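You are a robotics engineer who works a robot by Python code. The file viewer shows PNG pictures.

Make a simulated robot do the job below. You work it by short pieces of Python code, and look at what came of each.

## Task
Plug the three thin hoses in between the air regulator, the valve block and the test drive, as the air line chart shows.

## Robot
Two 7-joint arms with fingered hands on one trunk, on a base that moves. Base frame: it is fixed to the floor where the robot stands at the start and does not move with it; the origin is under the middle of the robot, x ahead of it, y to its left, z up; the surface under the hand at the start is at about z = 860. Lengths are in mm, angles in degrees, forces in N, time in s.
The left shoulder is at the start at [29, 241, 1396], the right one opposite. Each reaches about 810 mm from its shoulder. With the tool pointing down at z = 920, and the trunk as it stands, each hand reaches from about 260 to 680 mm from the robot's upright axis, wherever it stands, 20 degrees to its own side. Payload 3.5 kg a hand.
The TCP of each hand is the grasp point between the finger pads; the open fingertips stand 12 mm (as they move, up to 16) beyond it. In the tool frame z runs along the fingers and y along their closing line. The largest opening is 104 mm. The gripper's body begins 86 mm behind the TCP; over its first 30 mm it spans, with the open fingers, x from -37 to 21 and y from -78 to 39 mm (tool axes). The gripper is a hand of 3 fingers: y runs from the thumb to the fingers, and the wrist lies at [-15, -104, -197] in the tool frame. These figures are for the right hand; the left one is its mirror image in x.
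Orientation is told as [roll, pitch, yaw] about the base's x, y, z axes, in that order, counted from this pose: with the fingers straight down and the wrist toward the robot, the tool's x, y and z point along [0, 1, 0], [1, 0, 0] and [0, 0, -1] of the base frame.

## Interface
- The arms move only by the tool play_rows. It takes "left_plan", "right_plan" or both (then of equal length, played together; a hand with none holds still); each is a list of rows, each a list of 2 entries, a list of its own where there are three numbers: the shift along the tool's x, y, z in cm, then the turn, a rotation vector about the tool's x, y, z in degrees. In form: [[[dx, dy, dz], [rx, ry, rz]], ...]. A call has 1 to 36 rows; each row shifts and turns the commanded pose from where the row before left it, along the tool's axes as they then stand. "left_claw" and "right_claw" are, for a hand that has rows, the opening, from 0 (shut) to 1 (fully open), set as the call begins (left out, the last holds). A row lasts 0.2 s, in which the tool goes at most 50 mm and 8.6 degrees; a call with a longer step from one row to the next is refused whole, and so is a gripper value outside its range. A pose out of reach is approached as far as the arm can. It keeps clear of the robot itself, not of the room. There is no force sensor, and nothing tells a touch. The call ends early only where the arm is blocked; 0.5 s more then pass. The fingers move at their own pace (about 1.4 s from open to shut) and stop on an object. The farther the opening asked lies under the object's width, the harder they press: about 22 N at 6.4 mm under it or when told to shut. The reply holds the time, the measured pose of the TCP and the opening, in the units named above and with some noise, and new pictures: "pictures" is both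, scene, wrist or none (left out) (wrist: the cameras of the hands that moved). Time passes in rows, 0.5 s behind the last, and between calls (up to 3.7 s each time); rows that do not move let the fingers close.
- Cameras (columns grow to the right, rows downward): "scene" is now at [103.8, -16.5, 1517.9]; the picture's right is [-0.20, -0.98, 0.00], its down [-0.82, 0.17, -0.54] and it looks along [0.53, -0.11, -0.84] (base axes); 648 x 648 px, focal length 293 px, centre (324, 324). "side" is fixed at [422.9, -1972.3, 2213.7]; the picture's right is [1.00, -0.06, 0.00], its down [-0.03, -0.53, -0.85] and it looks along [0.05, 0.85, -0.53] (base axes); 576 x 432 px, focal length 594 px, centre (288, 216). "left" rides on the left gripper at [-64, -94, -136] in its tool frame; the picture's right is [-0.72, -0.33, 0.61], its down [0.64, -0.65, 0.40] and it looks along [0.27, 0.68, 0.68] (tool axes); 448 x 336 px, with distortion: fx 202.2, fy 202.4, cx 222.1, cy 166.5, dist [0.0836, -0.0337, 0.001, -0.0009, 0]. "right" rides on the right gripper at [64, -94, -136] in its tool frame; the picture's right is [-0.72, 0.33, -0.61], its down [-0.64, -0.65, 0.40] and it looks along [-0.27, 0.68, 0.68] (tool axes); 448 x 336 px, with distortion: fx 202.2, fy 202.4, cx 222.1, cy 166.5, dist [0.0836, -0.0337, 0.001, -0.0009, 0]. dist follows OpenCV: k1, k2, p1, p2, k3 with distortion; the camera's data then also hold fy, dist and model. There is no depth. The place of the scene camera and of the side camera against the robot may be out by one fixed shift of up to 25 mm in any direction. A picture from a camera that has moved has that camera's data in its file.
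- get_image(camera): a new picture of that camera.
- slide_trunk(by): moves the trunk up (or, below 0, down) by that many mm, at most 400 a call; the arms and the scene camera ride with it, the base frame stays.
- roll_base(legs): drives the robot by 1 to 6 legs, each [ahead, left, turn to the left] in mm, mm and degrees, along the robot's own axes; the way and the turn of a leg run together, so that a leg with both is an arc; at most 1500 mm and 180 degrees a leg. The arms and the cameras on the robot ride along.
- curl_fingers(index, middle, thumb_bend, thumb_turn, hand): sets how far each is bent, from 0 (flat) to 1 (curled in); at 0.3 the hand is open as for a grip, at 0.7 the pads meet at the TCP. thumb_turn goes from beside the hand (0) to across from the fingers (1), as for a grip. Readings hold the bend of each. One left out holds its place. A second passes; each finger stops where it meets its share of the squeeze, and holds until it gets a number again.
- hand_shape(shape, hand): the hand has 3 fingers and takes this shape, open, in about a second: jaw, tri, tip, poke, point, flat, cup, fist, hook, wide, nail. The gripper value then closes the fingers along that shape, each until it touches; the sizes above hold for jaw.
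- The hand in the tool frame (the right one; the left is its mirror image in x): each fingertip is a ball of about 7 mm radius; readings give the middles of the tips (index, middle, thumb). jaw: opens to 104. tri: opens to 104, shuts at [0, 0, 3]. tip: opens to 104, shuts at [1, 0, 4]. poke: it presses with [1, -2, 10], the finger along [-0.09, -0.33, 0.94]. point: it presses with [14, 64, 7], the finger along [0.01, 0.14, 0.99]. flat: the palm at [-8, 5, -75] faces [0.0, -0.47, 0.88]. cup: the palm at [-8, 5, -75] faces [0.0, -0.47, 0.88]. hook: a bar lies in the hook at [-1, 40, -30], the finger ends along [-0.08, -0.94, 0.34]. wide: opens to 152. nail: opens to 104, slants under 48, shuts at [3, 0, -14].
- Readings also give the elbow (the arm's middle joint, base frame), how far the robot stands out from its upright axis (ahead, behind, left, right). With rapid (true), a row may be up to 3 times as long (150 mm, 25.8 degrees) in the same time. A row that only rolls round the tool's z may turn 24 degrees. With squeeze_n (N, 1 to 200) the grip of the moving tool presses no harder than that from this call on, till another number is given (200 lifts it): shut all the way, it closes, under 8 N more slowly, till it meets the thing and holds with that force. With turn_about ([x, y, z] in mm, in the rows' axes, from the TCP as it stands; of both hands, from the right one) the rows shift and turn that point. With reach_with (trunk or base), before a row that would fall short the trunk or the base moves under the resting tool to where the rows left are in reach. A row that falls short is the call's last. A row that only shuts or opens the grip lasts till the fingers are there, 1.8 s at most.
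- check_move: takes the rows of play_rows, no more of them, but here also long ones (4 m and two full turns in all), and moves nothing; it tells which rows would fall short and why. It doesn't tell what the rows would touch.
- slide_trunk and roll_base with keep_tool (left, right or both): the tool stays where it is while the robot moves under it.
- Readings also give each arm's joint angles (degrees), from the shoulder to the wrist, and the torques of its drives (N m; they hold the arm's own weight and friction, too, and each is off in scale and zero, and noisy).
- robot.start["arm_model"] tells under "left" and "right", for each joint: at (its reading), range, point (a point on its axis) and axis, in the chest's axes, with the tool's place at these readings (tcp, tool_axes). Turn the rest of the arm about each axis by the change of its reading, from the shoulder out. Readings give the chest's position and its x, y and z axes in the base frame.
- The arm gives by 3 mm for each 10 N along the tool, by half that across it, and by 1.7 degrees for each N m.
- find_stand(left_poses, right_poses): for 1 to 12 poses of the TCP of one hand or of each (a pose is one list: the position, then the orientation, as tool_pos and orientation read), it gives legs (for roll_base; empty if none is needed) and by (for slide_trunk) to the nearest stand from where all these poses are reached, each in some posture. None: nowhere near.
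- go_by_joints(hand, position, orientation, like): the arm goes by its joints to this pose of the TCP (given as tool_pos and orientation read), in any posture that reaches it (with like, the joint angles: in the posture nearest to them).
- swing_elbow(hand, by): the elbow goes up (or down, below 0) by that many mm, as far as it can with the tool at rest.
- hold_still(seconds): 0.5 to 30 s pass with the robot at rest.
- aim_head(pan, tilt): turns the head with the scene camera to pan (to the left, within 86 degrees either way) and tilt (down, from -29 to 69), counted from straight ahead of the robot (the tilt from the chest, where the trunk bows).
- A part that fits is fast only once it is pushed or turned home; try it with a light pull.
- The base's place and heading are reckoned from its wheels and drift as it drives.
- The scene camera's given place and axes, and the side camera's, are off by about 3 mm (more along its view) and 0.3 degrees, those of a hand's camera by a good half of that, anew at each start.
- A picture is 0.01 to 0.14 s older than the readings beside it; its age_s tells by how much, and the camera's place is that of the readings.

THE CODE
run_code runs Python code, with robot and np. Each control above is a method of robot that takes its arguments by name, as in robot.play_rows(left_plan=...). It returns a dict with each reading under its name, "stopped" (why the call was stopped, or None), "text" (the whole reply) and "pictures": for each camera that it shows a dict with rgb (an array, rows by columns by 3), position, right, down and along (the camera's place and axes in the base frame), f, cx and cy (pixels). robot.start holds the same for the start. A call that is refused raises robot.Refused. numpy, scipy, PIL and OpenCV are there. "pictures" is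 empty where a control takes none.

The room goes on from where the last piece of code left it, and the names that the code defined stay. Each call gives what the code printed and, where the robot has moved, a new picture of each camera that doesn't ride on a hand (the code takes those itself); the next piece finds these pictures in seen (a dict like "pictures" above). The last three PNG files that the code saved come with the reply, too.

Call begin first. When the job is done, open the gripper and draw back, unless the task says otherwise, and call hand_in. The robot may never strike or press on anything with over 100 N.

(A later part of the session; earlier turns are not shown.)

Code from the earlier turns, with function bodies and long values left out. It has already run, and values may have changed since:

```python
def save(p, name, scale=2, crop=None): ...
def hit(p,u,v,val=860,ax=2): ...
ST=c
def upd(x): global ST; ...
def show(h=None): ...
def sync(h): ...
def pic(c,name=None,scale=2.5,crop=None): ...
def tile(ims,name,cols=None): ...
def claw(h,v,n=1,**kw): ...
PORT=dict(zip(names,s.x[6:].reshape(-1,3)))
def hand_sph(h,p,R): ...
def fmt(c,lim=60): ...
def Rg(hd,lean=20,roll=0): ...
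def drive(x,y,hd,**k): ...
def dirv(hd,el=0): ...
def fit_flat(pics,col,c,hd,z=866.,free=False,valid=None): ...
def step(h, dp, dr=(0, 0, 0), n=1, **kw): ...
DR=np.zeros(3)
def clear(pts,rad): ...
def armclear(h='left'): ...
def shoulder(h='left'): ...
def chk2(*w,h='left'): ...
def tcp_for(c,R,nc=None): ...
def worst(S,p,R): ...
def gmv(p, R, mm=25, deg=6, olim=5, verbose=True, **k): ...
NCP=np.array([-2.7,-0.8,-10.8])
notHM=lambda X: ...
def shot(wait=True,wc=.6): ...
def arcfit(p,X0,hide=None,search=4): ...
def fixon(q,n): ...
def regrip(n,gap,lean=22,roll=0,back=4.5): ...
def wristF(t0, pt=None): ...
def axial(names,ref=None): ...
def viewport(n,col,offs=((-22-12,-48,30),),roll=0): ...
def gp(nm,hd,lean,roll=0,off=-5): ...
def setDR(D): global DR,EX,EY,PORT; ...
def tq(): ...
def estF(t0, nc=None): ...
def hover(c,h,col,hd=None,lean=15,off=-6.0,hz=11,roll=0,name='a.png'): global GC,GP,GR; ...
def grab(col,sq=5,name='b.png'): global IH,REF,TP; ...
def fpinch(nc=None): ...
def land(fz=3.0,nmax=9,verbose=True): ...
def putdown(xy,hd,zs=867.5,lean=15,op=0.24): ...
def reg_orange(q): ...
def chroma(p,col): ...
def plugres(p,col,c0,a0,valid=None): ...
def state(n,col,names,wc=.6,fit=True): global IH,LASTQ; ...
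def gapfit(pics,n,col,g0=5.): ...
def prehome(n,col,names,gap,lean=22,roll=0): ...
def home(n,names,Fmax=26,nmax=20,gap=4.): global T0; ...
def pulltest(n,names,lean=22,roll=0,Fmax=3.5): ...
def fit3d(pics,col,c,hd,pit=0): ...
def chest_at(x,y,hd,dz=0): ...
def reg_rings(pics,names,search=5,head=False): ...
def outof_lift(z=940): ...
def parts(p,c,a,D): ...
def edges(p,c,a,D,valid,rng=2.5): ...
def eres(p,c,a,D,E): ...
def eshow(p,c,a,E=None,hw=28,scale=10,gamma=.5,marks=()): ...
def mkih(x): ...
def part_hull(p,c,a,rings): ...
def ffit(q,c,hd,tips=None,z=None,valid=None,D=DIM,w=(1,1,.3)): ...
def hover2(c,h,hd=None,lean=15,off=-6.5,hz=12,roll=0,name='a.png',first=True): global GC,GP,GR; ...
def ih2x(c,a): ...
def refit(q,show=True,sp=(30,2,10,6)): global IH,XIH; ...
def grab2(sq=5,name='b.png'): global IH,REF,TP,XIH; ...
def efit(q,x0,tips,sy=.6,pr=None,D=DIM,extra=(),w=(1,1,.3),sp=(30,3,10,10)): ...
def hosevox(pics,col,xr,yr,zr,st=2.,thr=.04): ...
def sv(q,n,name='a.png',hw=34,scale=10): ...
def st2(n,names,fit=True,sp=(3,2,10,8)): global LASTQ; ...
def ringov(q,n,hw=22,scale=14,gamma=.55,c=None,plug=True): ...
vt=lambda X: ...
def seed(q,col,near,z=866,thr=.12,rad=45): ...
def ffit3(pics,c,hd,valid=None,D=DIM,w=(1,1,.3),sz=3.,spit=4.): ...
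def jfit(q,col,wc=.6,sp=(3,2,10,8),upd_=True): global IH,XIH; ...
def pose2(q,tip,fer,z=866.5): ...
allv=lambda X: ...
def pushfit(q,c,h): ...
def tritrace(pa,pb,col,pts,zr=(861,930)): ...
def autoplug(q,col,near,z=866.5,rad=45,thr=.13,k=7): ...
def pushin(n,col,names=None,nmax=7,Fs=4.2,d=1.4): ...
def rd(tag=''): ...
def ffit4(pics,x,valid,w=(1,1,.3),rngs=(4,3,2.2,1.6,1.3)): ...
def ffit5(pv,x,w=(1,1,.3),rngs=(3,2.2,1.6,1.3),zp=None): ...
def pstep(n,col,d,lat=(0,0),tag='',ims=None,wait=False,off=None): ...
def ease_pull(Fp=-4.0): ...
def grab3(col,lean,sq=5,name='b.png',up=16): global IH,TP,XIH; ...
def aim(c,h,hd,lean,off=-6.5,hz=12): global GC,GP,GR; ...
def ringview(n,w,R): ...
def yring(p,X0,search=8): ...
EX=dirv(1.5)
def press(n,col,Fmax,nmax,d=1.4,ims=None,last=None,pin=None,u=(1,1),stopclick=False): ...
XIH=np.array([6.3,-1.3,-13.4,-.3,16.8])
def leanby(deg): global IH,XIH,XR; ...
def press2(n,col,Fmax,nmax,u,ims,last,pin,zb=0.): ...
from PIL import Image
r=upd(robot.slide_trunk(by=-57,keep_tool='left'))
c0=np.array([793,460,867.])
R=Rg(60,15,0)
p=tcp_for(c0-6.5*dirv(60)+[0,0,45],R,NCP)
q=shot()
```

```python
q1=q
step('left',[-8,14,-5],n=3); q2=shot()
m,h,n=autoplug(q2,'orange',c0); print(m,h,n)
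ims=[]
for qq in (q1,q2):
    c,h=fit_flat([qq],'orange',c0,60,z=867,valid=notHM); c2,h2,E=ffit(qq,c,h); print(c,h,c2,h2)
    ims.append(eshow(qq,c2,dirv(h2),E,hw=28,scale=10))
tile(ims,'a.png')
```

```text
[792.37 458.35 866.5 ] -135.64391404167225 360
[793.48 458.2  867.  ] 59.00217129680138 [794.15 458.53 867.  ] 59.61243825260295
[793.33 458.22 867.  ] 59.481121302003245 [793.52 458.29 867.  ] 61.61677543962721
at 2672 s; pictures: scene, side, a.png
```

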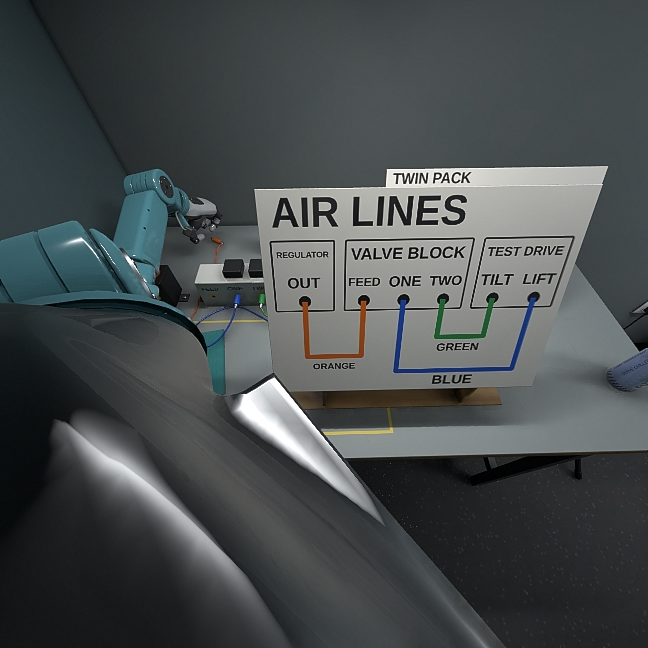

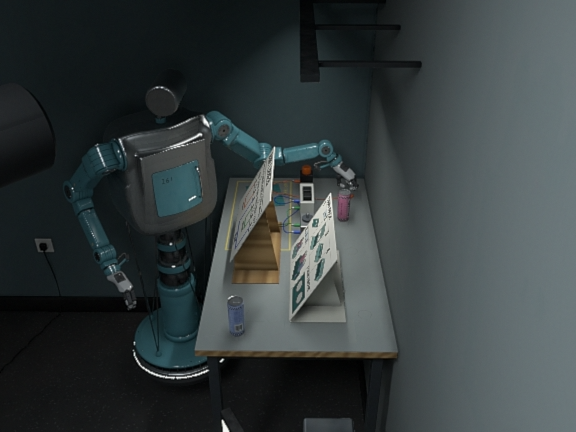

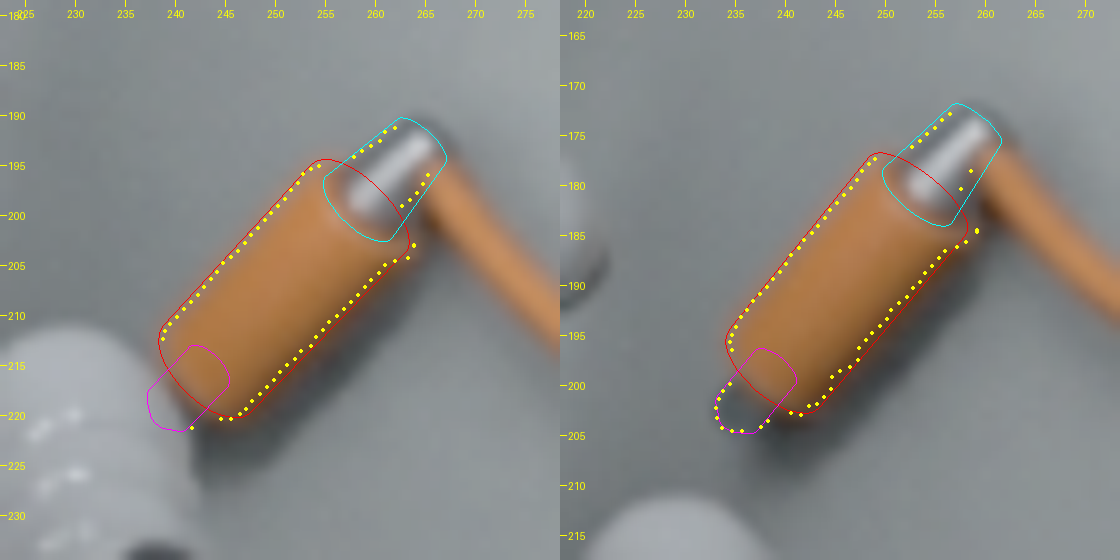

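```python
c=np.array([793.5,458.2,867.]); h=60.
XR=None
q=aim(c,h,h,15.5)
print(fit_flat([q],'orange',c,h,z=867,valid=notHM), fmt(armclear(),100))
```

```text
cmd-P [ 0.39 -0.6   0.66]
(array([778.81, 445.62, 867.  ]), np.float64(17.742522511360438)) {'valve': 80, 'reg': 55}
at 2674 s; pictures: scene, side, a.png
```

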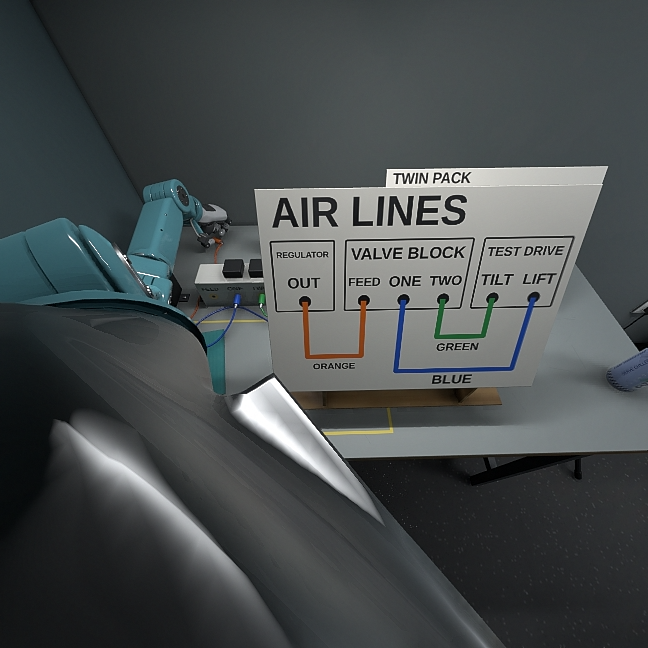

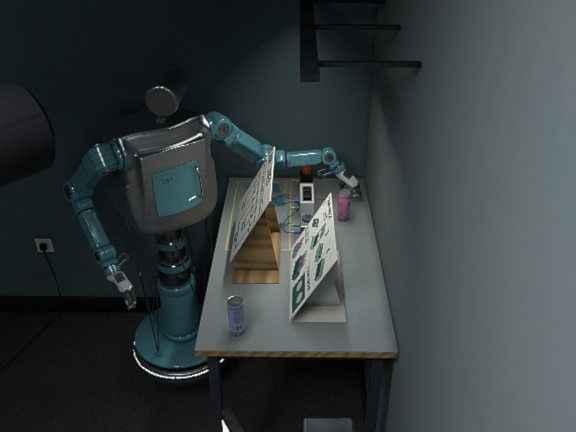

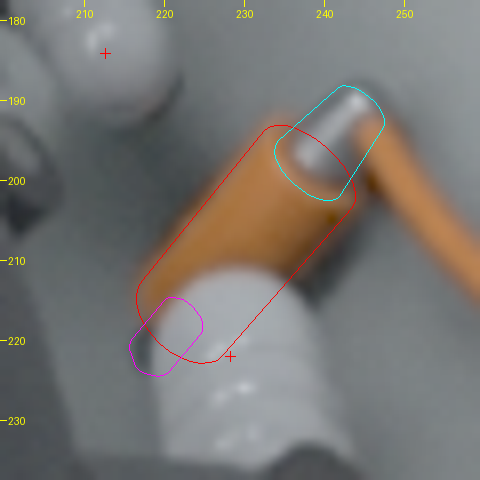

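```python
ok=land(fz=3.5,nmax=10); print(ok)
if ok:
    grab3('orange',15.5); print(XIH)
```

```text
dz 0.5 pinch [790.02 453.84 867.  ] F [ 0.08 -0.08 -0.2 ]
   dz -0.5 pinch [789.86 452.91 866.33] F [-0.18  0.11  0.17]
   dz -1.5 pinch [790.   454.16 865.19] F [-1.43  0.19  1.14]
   dz -2.5 pinch [790.15 454.09 865.05] F [-0.13  0.07 -1.21]
   dz -3.5 pinch [790.89 453.71 865.02] F [-1.43 -0.28 -1.76]
   dz -4.5 pinch [790.41 452.32 863.83] F [-1.43  0.03 -4.46]
True
closed w 10.2 [-3.4, 10.6, -14.7] [-2.7, -12.9, -15.8]
  in hand [  5.27  -0.98 -11.65  -4.92   8.17] y0 -0.8
  in hand [  5.21  -0.97 -11.64  -5.6    7.36] y0 -0.8
lifted w 8.6
[  5.21  -0.97 -11.64  -5.6    7.36]
at 2683 s; pictures: scene, side, b.png
```

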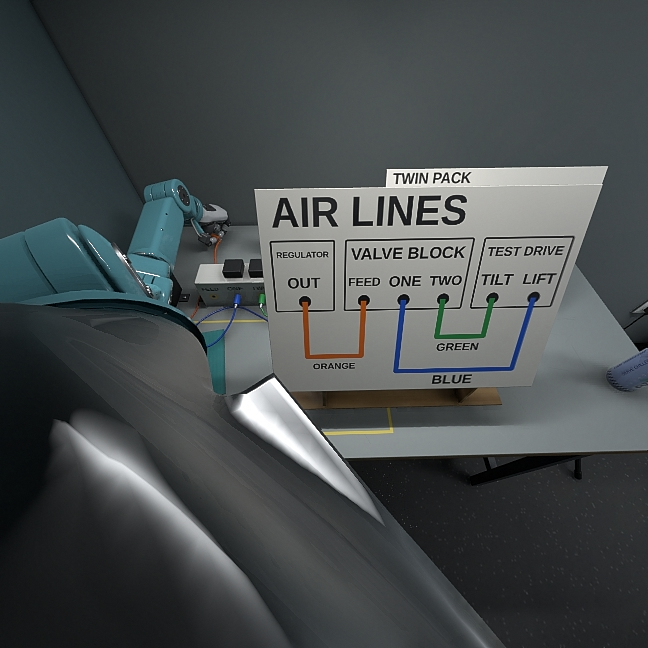

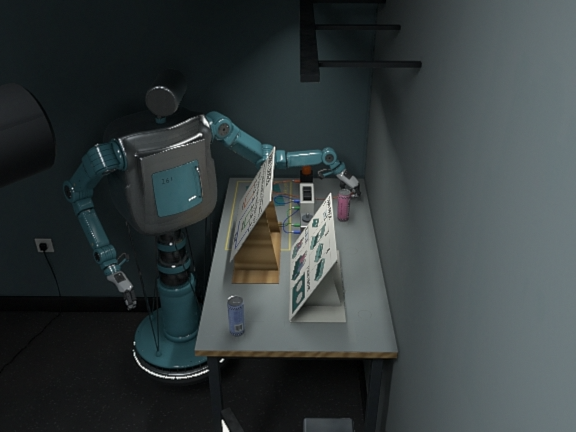

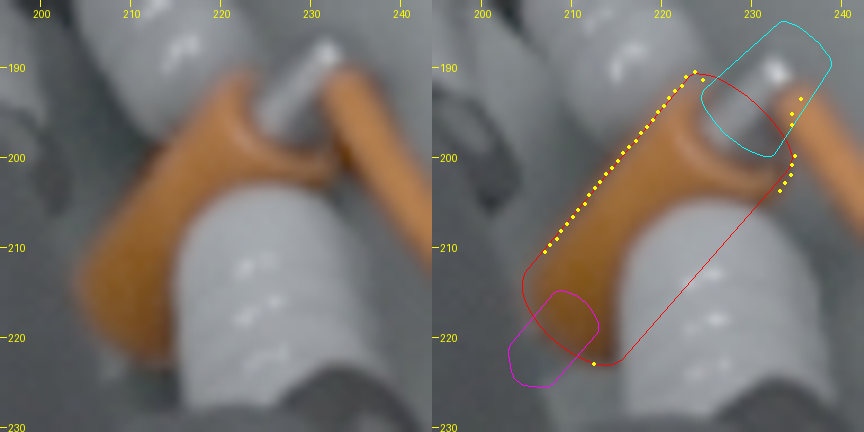

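```python
claw('left',0.0,squeeze_n=7)
gmv([775,460,915],Rg(58,15,0),mm=10)
qa=shot()
gmv([735,462,975],Rg(50,13,0),mm=12)
qb=shot(); print(ST['left_gripper_width'])
tile([Image.fromarray(x['rgb']).resize((896,672),Image.LANCZOS) for x in (qa,qb)],'a.png')
TP=ST['left_fingertips']; im=jfit(qb,'orange',wc=.3,sp=(6,3,15,15)); im.save('b.png')
```

```text
at [774.0, 461.3, 915.0] [15.1, 0.2, -32.0] q [-2.0, 43.2, 53.2, 72.6, 40.9, -65.7, -39.8] elb [391.8, 461.1, 1068.8] arm {} hand path {'valve': 40, 'bwall': 38, 'table': 36} t 2684.8
at [735.1, 460.5, 974.8] [12.9, 0.0, -40.2] q [-8.8, 43.6, 63.2, 85.0, 50.0, -79.8, -43.7] elb [374.5, 483.8, 1071.8] arm {} hand path {} t 2687.6
8.2
  in hand [  5.3   -1.16 -11.28  -3.66  11.88] y0 -1.0
at 2688 s; pictures: scene, side, a.png, b.png
```

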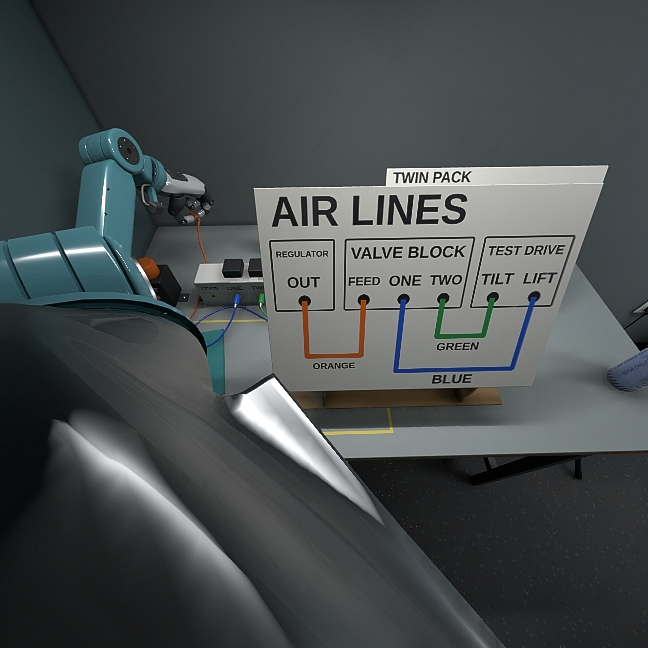

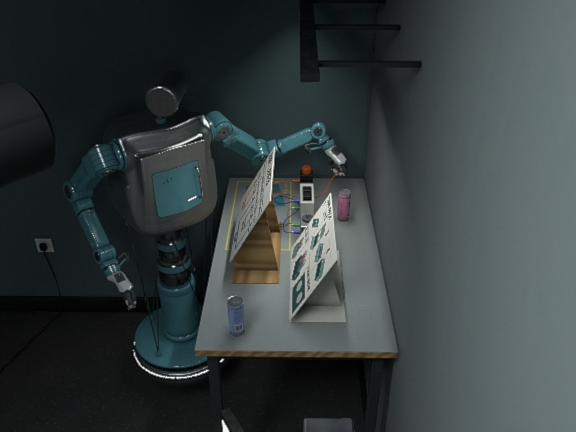

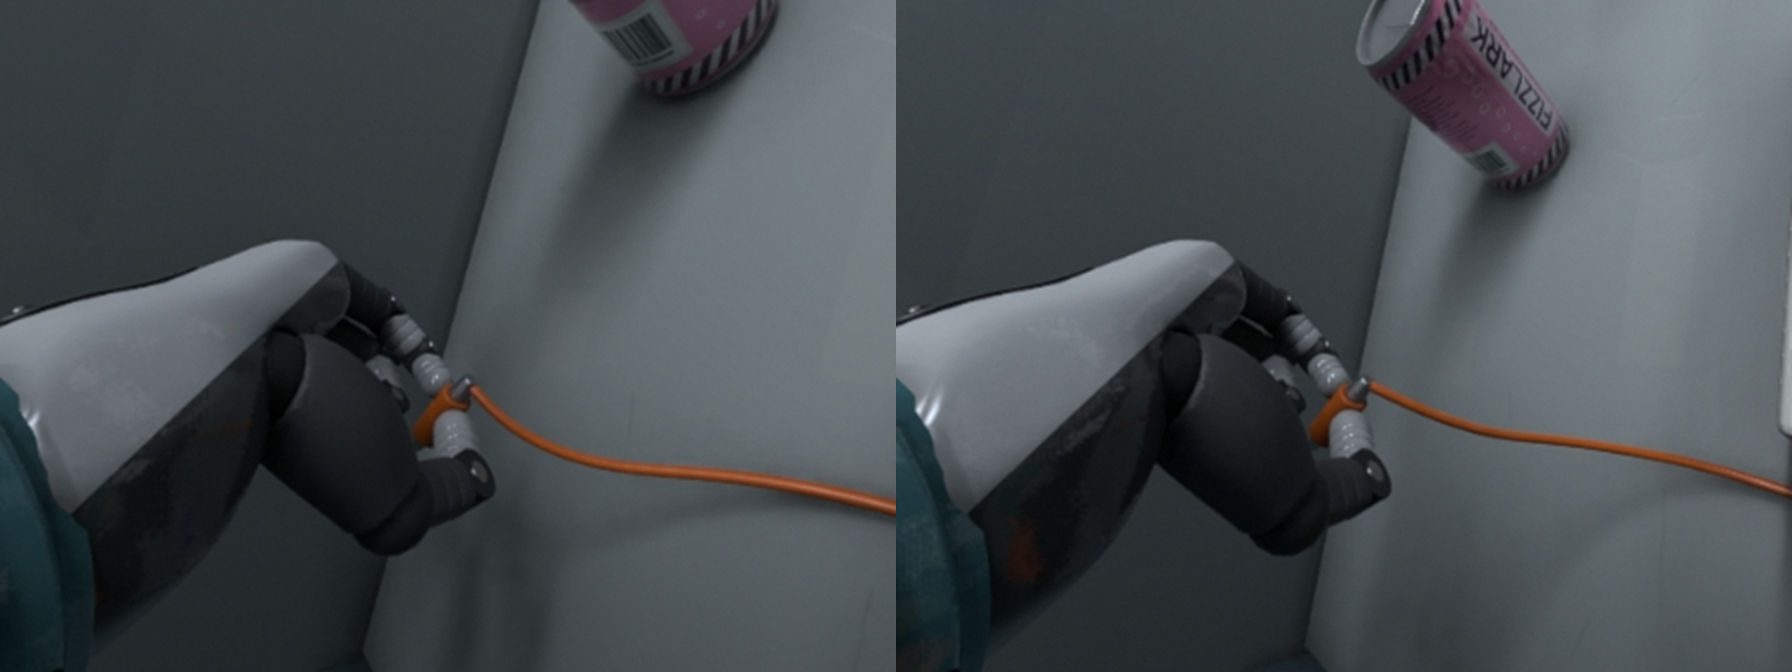

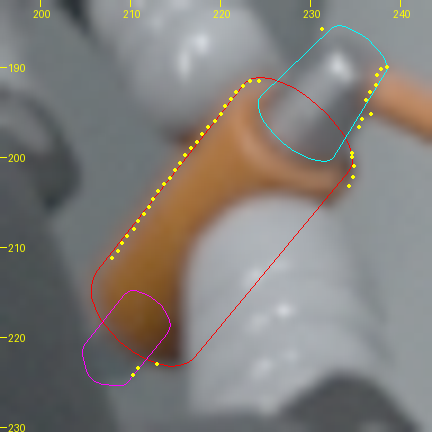

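```python
gmv([700,455,1005],Rg(44,11,0),mm=12)
r=upd(robot.slide_trunk(by=57,keep_tool='left')); sync('left'); sync('right'); print(r['stopped'],fmt(armclear(),100)); show('left')
r=drive(8,150,-40,keep_tool='left'); print(r['stopped'],fmt(armclear(),100))
q=shot(); save(q,'a.png',2)
```

```text
at [699.7, 457.9, 1004.4] [11.1, -0.1, -46.1] q [-12.5, 42.6, 69.1, 92.5, 56.2, -88.4, -45.2] elb [361.1, 492.6, 1074.6] arm {} hand path {} t 2689.5
None {'lwall': 88}
left [699.8, 457.7, 1004.2] [11.0, 0.1, -46.0] w 8.2 q [-11.4, 38.2, 64.2, 87.8, 52.8, -81.3, -49.9] elb [350.1, 487.1, 1111.2]
 base [9.1, 195.6, -50.0] chest [19.9, 181.3, 1328.6] [0.6427, -0.7645, -0.0504] out [301.0, 244.0, 730.0, 341.0] t 2691.1
left [698.3, 458.1, 1003.1] [11.1, 0.1, -45.8] w 8.2 q [-0.2, 44.8, 48.3, 78.7, 54.6, -78.3, -52.5] elb [346.0, 483.7, 1128.5]
right [-56.0, -159.0, 734.0] [0.0, -9.9, -39.5] w 20.8 q [-48.0, 9.5, 1.0, 98.7, 1.5, -1.0, 7.9] elb [-315.1, 37.4, 1116.7]
 base [7.8, 148.4, -39.7] chest [20.7, 138.4, 1329.0] [0.767, -0.6397, -0.0502] out [387.0, 244.0, 724.0, 341.0] t 2693.2
None {'lwall': 87}
at 2694 s; pictures: scene, side, a.png
```

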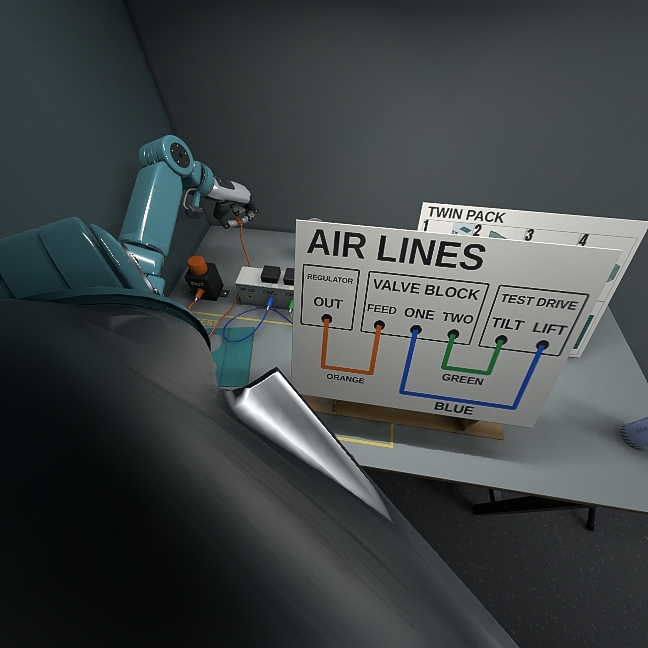

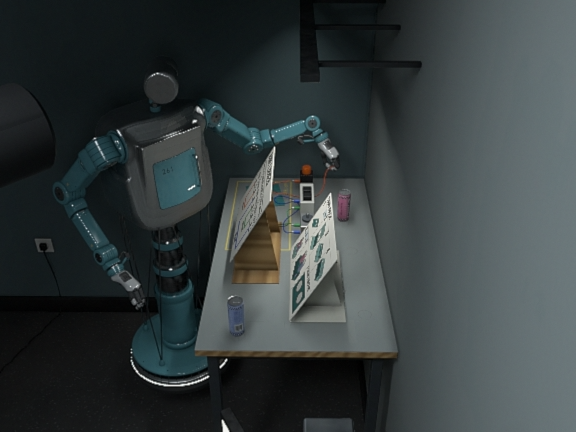

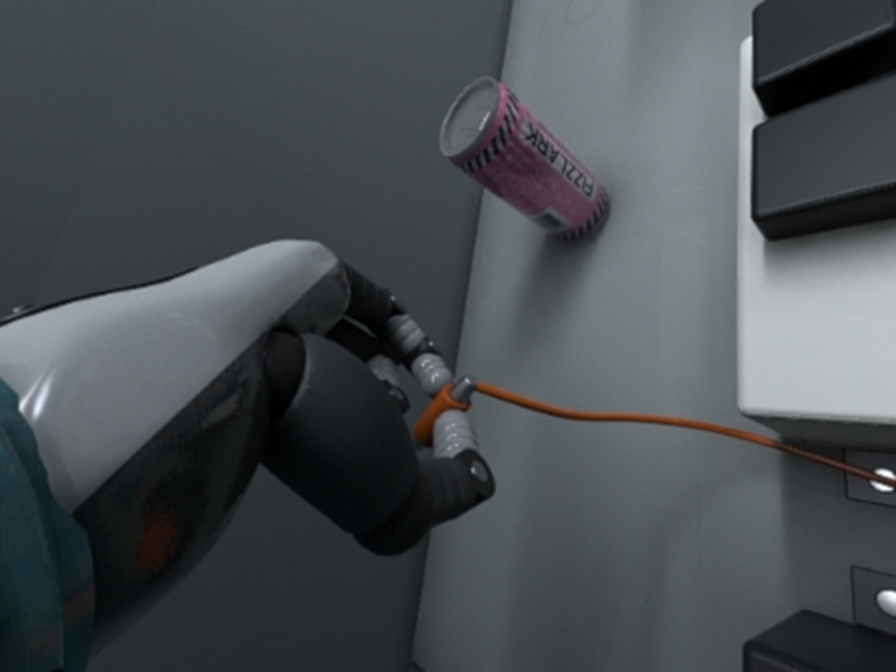

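```python
gmv([635,472,1020],Rg(32,11,0),mm=12)
qa=shot()
r=drive(-35,90,-27,keep_tool='left'); print(r['stopped'],fmt(armclear(),100))
gmv([570,472,1020],Rg(22,12,0),mm=12)
qb=shot(); print(ST['left_gripper_width'])
tile([Image.fromarray(x['rgb']).resize((896,672),Image.LANCZOS) for x in (qa,qb)],'a.png')
```

```text
at [635.7, 471.3, 1021.4] [10.9, 0.0, -58.1] q [-11.0, 41.5, 59.7, 89.0, 64.6, -88.4, -62.4] elb [307.1, 499.2, 1121.8] arm {} hand path {} t 2695.8
left [635.0, 473.8, 1021.4] [10.8, 0.0, -57.7] w 8.3 q [23.2, 53.2, 23.6, 58.2, 66.0, -81.4, -73.1] elb [294.4, 472.5, 1178.8]
right [-27.5, -224.3, 733.5] [0.1, -9.9, -26.5] w 20.8 q [-48.0, 9.5, 1.0, 98.7, 1.5, -1.0, 7.9] elb [-324.5, -89.2, 1116.1]
 base [-36.4, 91.3, -27.2] chest [-20.4, 81.6, 1329.1] [0.8907, -0.4517, -0.0506] out [471.0, 244.0, 735.0, 341.0] t 2698.8
None {'lwall': 55}
at [567.2, 472.1, 1017.6] [12.1, 0.0, -68.1] q [4.1, 50.2, 37.9, 75.4, 72.4, -88.4, -77.3] elb [242.9, 492.8, 1149.1] arm {'lwall': 47} hand path {'lwall': 39} t 2700.6
8.3
at 2701 s; pictures: scene, side, a.png
```

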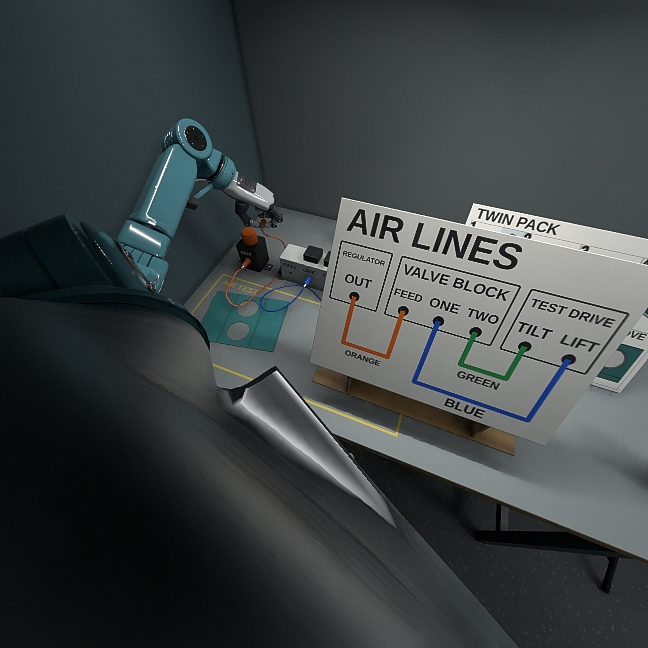

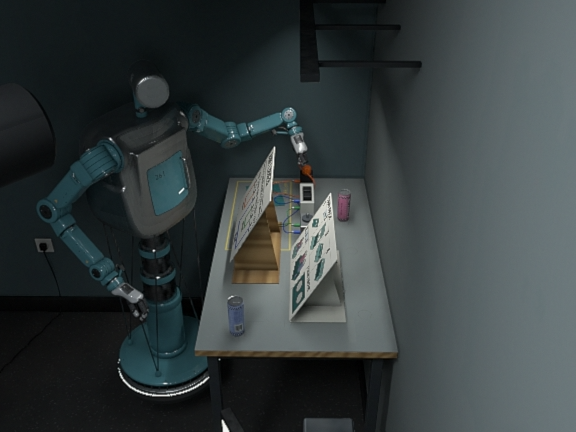

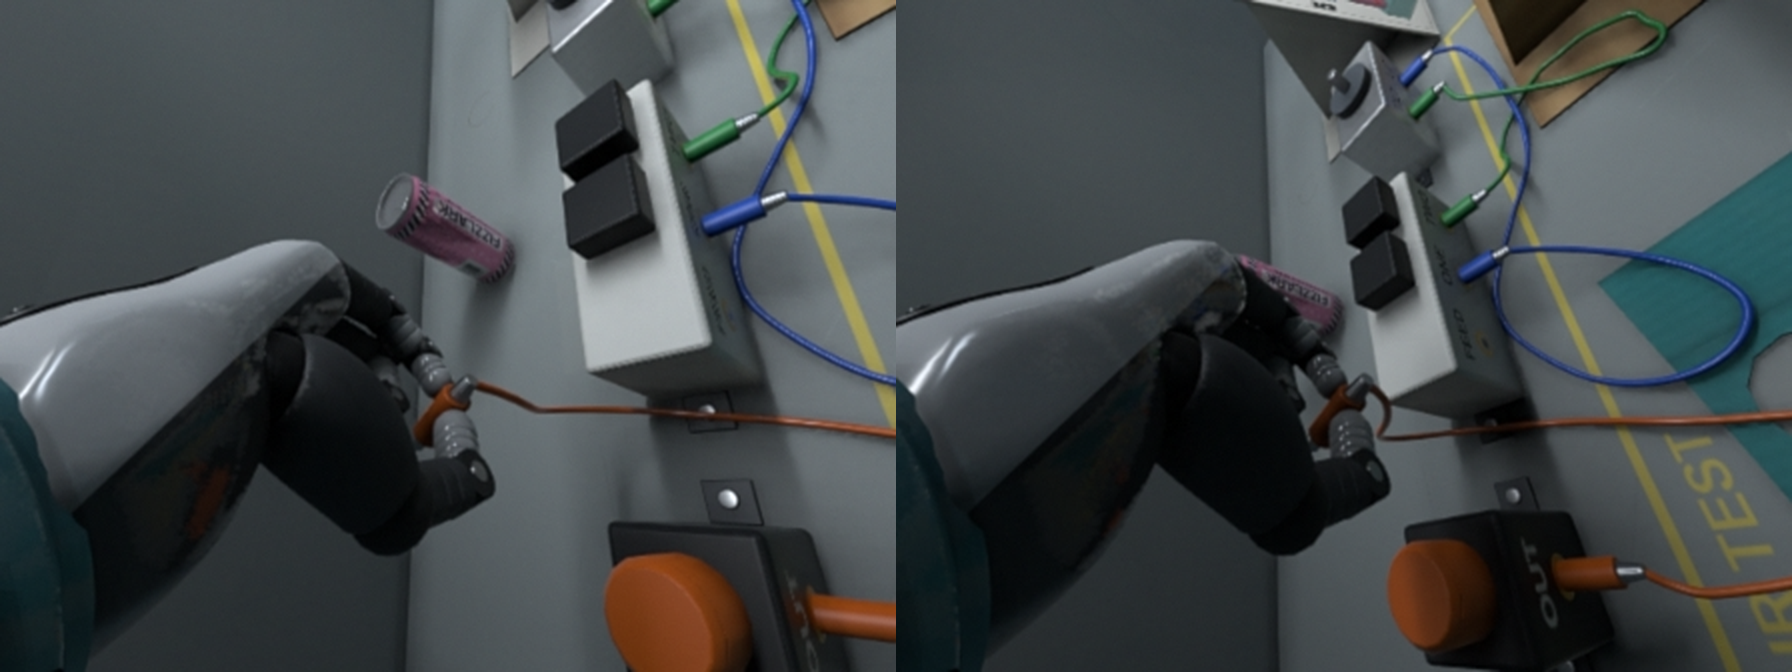

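```python
print(chk2(([500,468,1005],Rg(12,12,0)),([440,460,985],Rg(5,12,0))))
gmv([500,468,1005],Rg(12,12,0),mm=12)
qa=shot(); print(ST['left_gripper_width'])
gmv([445,460,990],Rg(5,12,0),mm=12)
qb=shot(); print(ST['left_gripper_width'])
tile([Image.fromarray(x['rgb']).resize((896,672),Image.LANCZOS) for x in (qa,qb)],'a.png')
s=pic('scene'); save(s,'b.png',5,crop=(180,170,340,360))
```

```text
OK
at [499.1, 467.2, 1004.7] [12.1, 0.0, -77.8] q [-8.8, 44.4, 48.0, 87.2, 77.0, -94.9, -83.6] elb [190.6, 500.1, 1124.6] arm {'lwall': 41} hand path {'lwall': 33} t 2703.2
8.3
at [442.8, 459.4, 990.3] [12.0, 0.0, -85.0] q [-17.2, 38.2, 53.1, 95.9, 79.6, -98.6, -88.9] elb [143.9, 496.6, 1109.1] arm {'lwall': 44} hand path {'lwall': 33} t 2705.8
8.3
at 2706 s; pictures: scene, side, a.png, b.png
```

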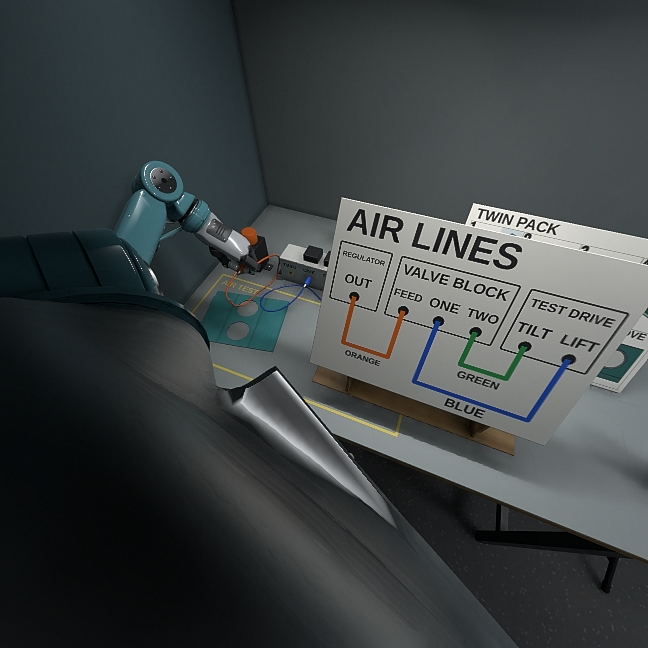

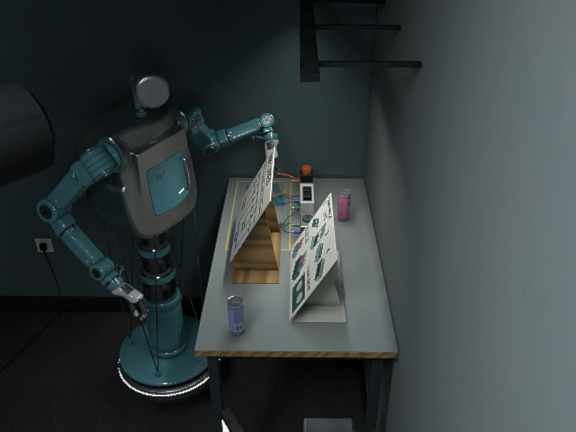

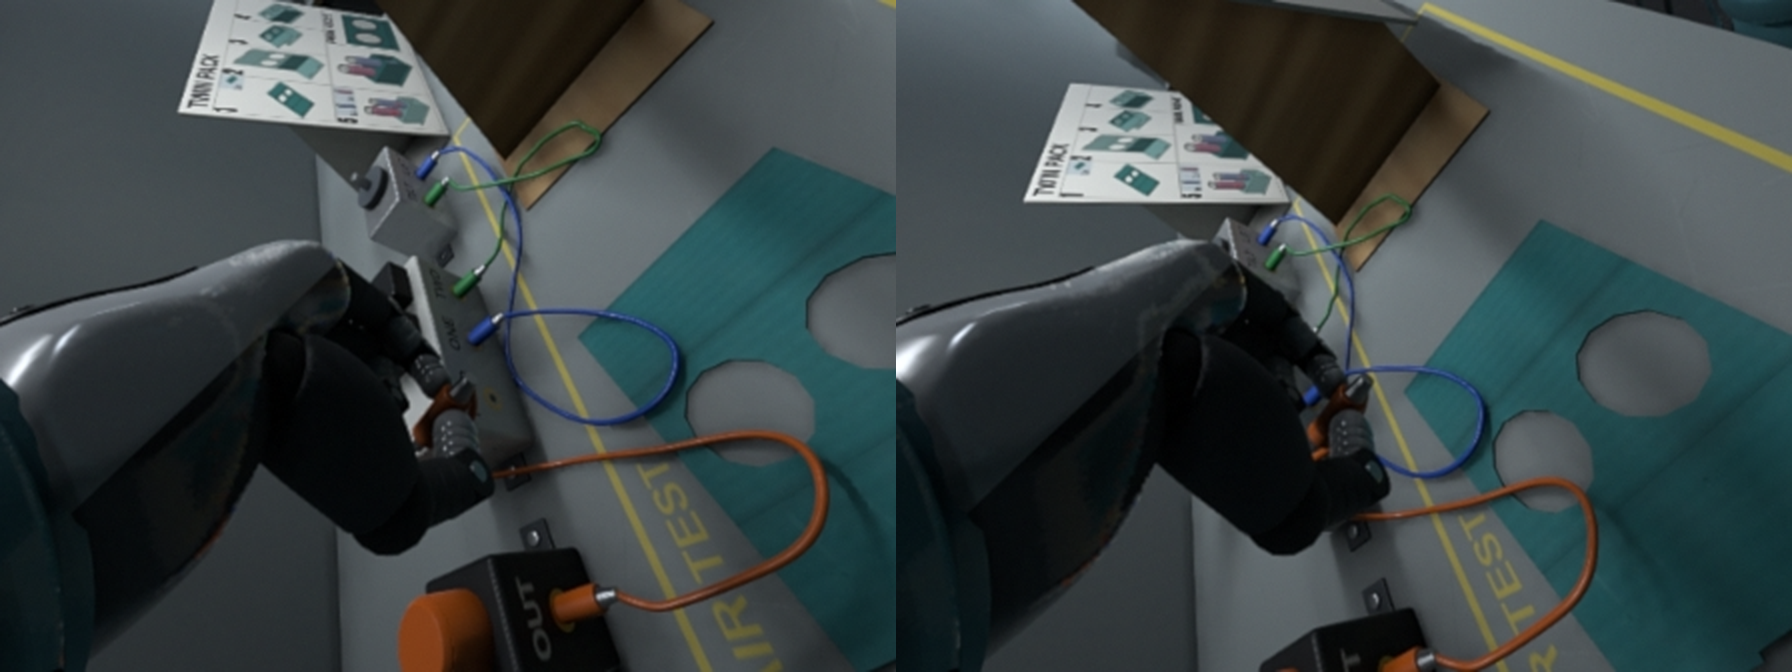

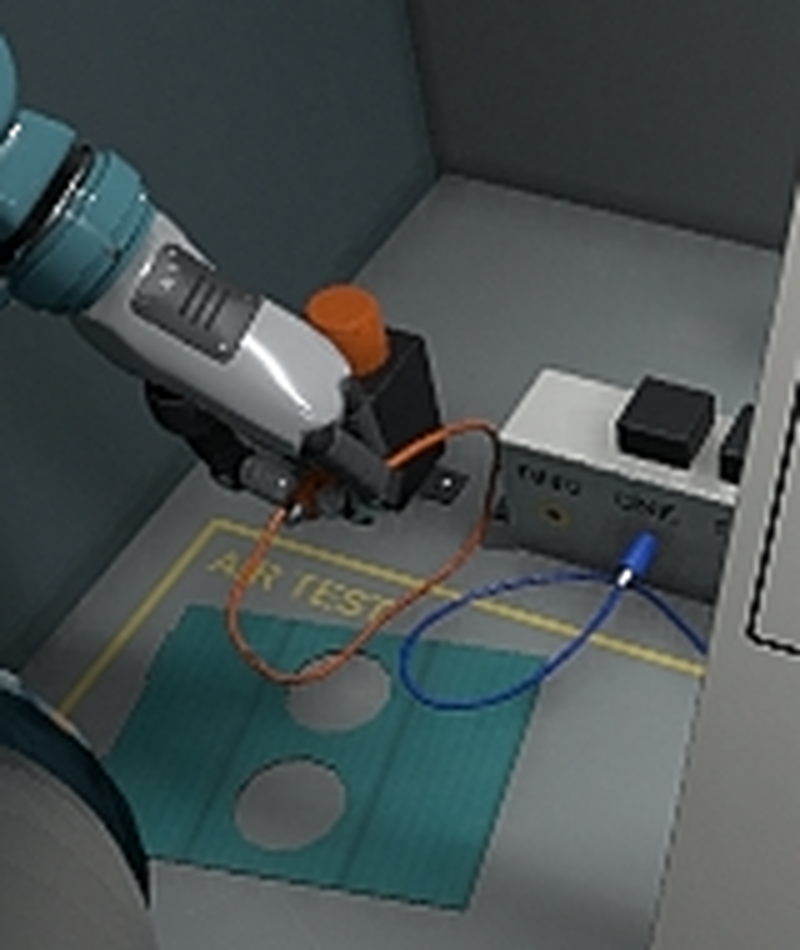

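```python
gmv([430,420,965],Rg(2,12,-3),mm=10)
qa=shot(); print(ST['left_gripper_width']); s1=pic('scene')
gmv([435,405,930],Rg(2,12,-5),mm=8)
qb=shot(); print(ST['left_gripper_width']); s2=pic('scene')
tile([Image.fromarray(x['rgb']).resize((896,672),Image.LANCZOS) for x in (qa,qb)],'a.png')
tile([Image.fromarray(x['rgb']).crop((180,190,340,360)).resize((800,850),Image.LANCZOS) for x in (s1,s2)],'b.png')
```

```text
at [429.9, 419.9, 964.9] [12.1, 3.1, -87.9] q [-18.5, 34.1, 47.2, 103.8, 75.0, -95.5, -86.8] elb [128.0, 483.5, 1099.6] arm {} hand path {} t 2708.6
8.3
at [436.4, 403.2, 930.0] [12.1, 4.9, -87.9] q [-17.1, 32.3, 41.2, 101.9, 70.0, -90.6, -88.0] elb [130.2, 474.5, 1088.1] arm {} hand path {} t 2710.9
8.3
at 2711 s; pictures: scene, side, a.png, b.png
```

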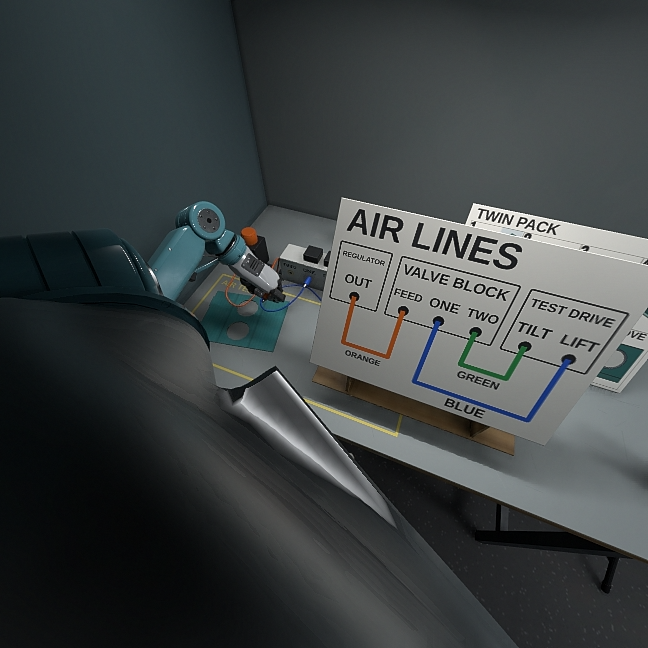

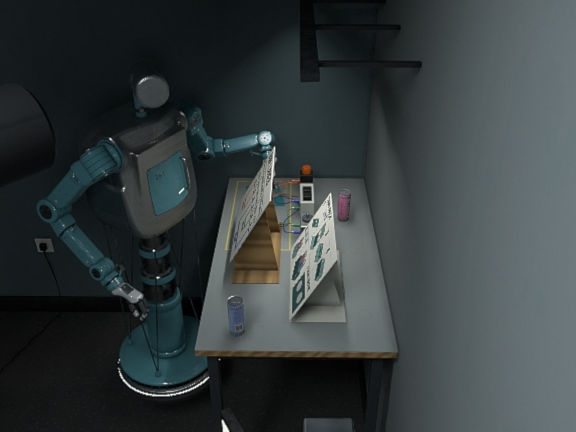

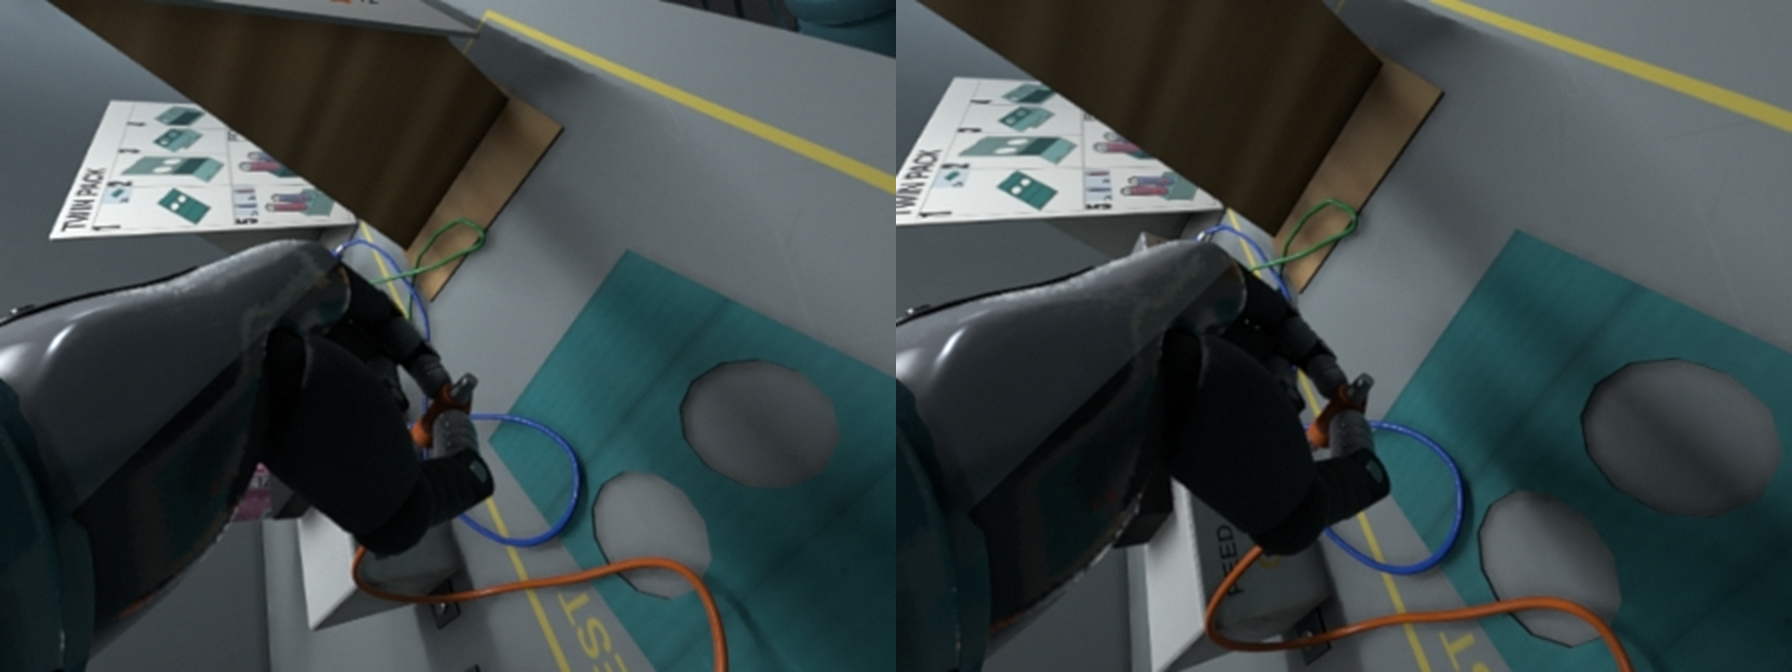

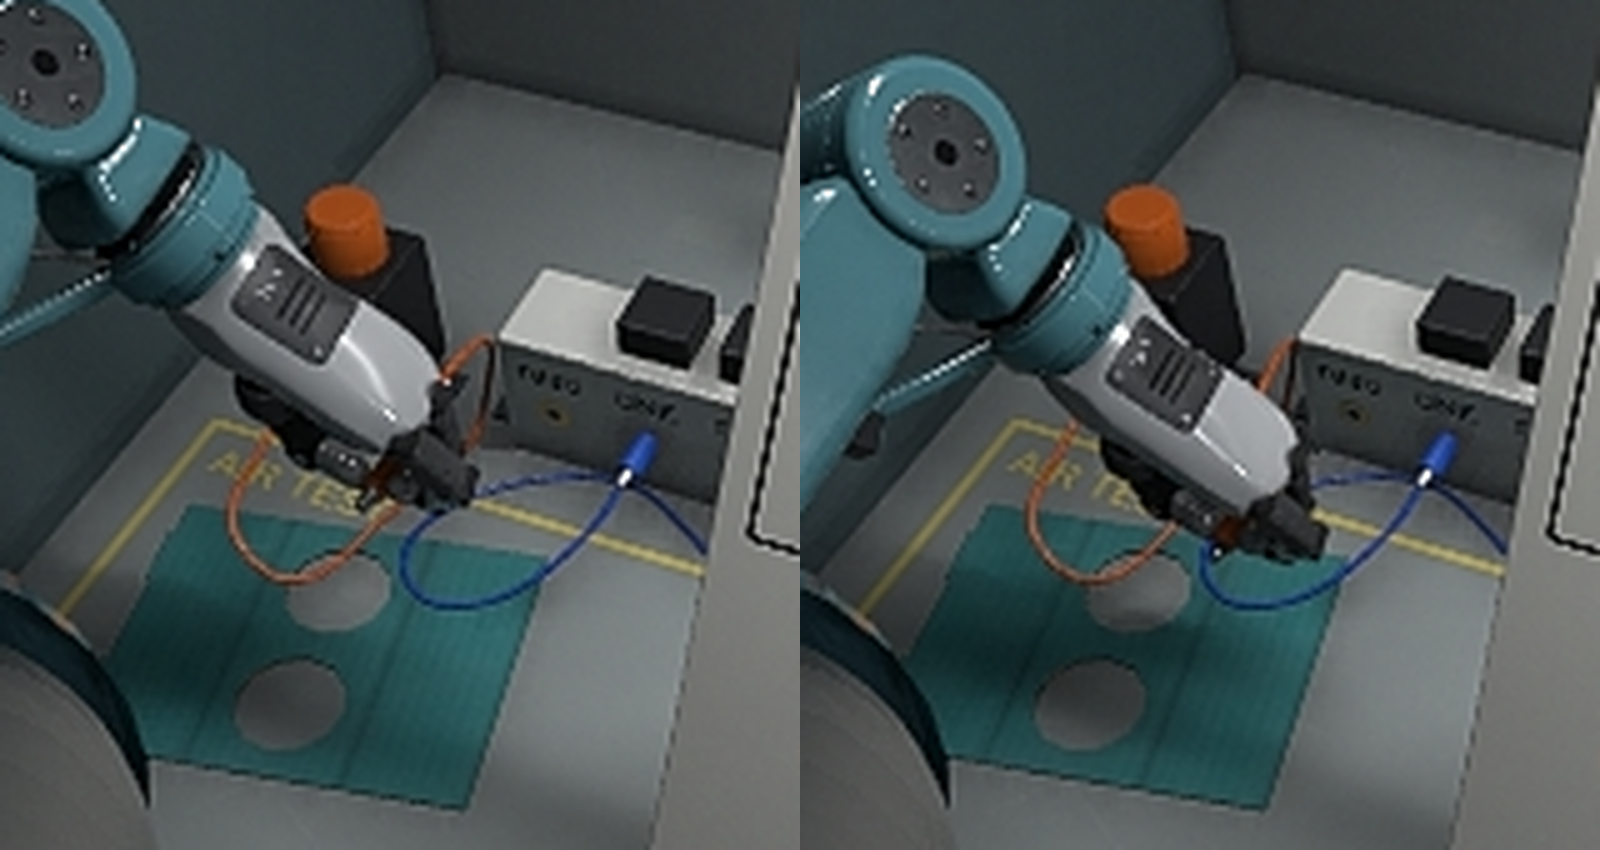

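```python
setDR(DR); print(DR,PORT,EX)
TP=ST['left_fingertips']; im=jfit(qb,'orange',wc=.3,sp=(6,3,15,15),upd_=False); im.save('b.png')
for w in [(500,468,1005),(500,450,960),(510,450,930),(520,440,940),(520,450,920),(530,440,915),(470,440,930),(450,420,930),(440,400,920),(530,420,940),(525,408,925)]:
    for rl in (0,-12):
        print(w,rl,ringview('FEED',w,Rg(2,14,rl)))
```

```text
[-36.76  86.32   3.95] {'LIFT': array([564.7, 106.3, 900. ]), 'TILT': array([563.93, 158.41, 900.  ]), 'TWO': array([561.74, 297.64, 900.  ]), 'ONE': array([561.29, 352.55, 900.  ]), 'FEED': array([560.68, 407.67, 900.  ]), 'OUT': array([554.68, 538.93, 900.  ])} [ 1. -0.  0.]
  in hand [  5.58  -1.02 -10.48   0.02  16.64] y0 -0.9
(500, 468, 1005) 0 (array([243., 205.]), -1.2, 0.51, array([-0.51,  0.5 ,  0.7 ]), 302, 27)
(500, 468, 1005) -12 (array([230., 193.]), -8.0, 0.51, array([-0.51,  0.42,  0.75]), 303, 68)
(500, 450, 960) 0 (array([223., 212.]), -9.2, 0.59, array([-0.59,  0.5 ,  0.63]), 263, 45)
(500, 450, 960) -12 (array([213., 204.]), -9.2, 0.59, array([-0.59,  0.41,  0.7 ]), 263, 54)
(510, 450, 930) 0 (array([207., 204.]), -10.2, 0.61, array([-0.61,  0.56,  0.57]), 239, 37)
(510, 450, 930) -12 (array([199., 199.]), -10.3, 0.61, array([-0.61,  0.46,  0.65]), 236, 35)
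(520, 440, 940) 0 (array([222., 207.]), -10.4, 0.58, array([-0.58,  0.53,  0.63]), 233, 31)
(520, 440, 940) -12 (array([214., 201.]), -10.4, 0.58, array([-0.57,  0.42,  0.7 ]), 233, 27)
(520, 450, 920) 0 (array([205., 197.]), -10.7, 0.59, array([-0.59,  0.58,  0.55]), 227, 25)
(520, 450, 920) -12 (array([197., 194.]), -10.8, 0.6, array([-0.6 ,  0.48,  0.64]), 224, 25)
(530, 440, 915) 0 (array([208., 198.]), -11.4, 0.59, array([-0.59,  0.58,  0.57]), 213, 15)
(530, 440, 915) -12 (array([202., 195.]), -11.5, 0.59, array([-0.59,  0.47,  0.66]), 210, 15)
(470, 440, 930) 0 (array([192., 231.]), -9.3, 0.71, array([-0.71,  0.47,  0.52]), 260, 55)
(470, 440, 930) -12 (array([185., 227.]), -9.4, 0.71, array([-0.71,  0.38,  0.59]), 259, 69)
(450, 420, 930) 0 (array([187., 256.]), -9.1, 0.77, array([-0.77,  0.39,  0.51]), 266, 75)
(450, 420, 930) -12 (array([183., 252.]), -9.1, 0.76, array([-0.76,  0.29,  0.57]), 267, 69)
(440, 400, 920) 0 (array([178., 280.]), -8.3, 0.82, array([-0.82,  0.31,  0.48]), 262, 68)
(440, 400, 920) -12 (array([177., 276.]), -9.2, 0.81, array([-0.81,  0.22,  0.54]), 264, 59)
(530, 420, 940) 0 (array([233., 216.]), -11.1, 0.57, array([-0.57,  0.47,  0.67]), 218, 23)
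(530, 420, 940) -12 (array([228., 210.]), -11.1, 0.57, array([-0.56,  0.36,  0.74]), 219, 18)
(525, 408, 925) 0 (array([223., 229.]), -11.8, 0.63, array([-0.63,  0.44,  0.64]), 205, 21)
(525, 408, 925) -12 (array([220., 224.]), -11.7, 0.62, array([-0.62,  0.32,  0.71]), 207, 20)
at 2711 s; pictures: b.png
```

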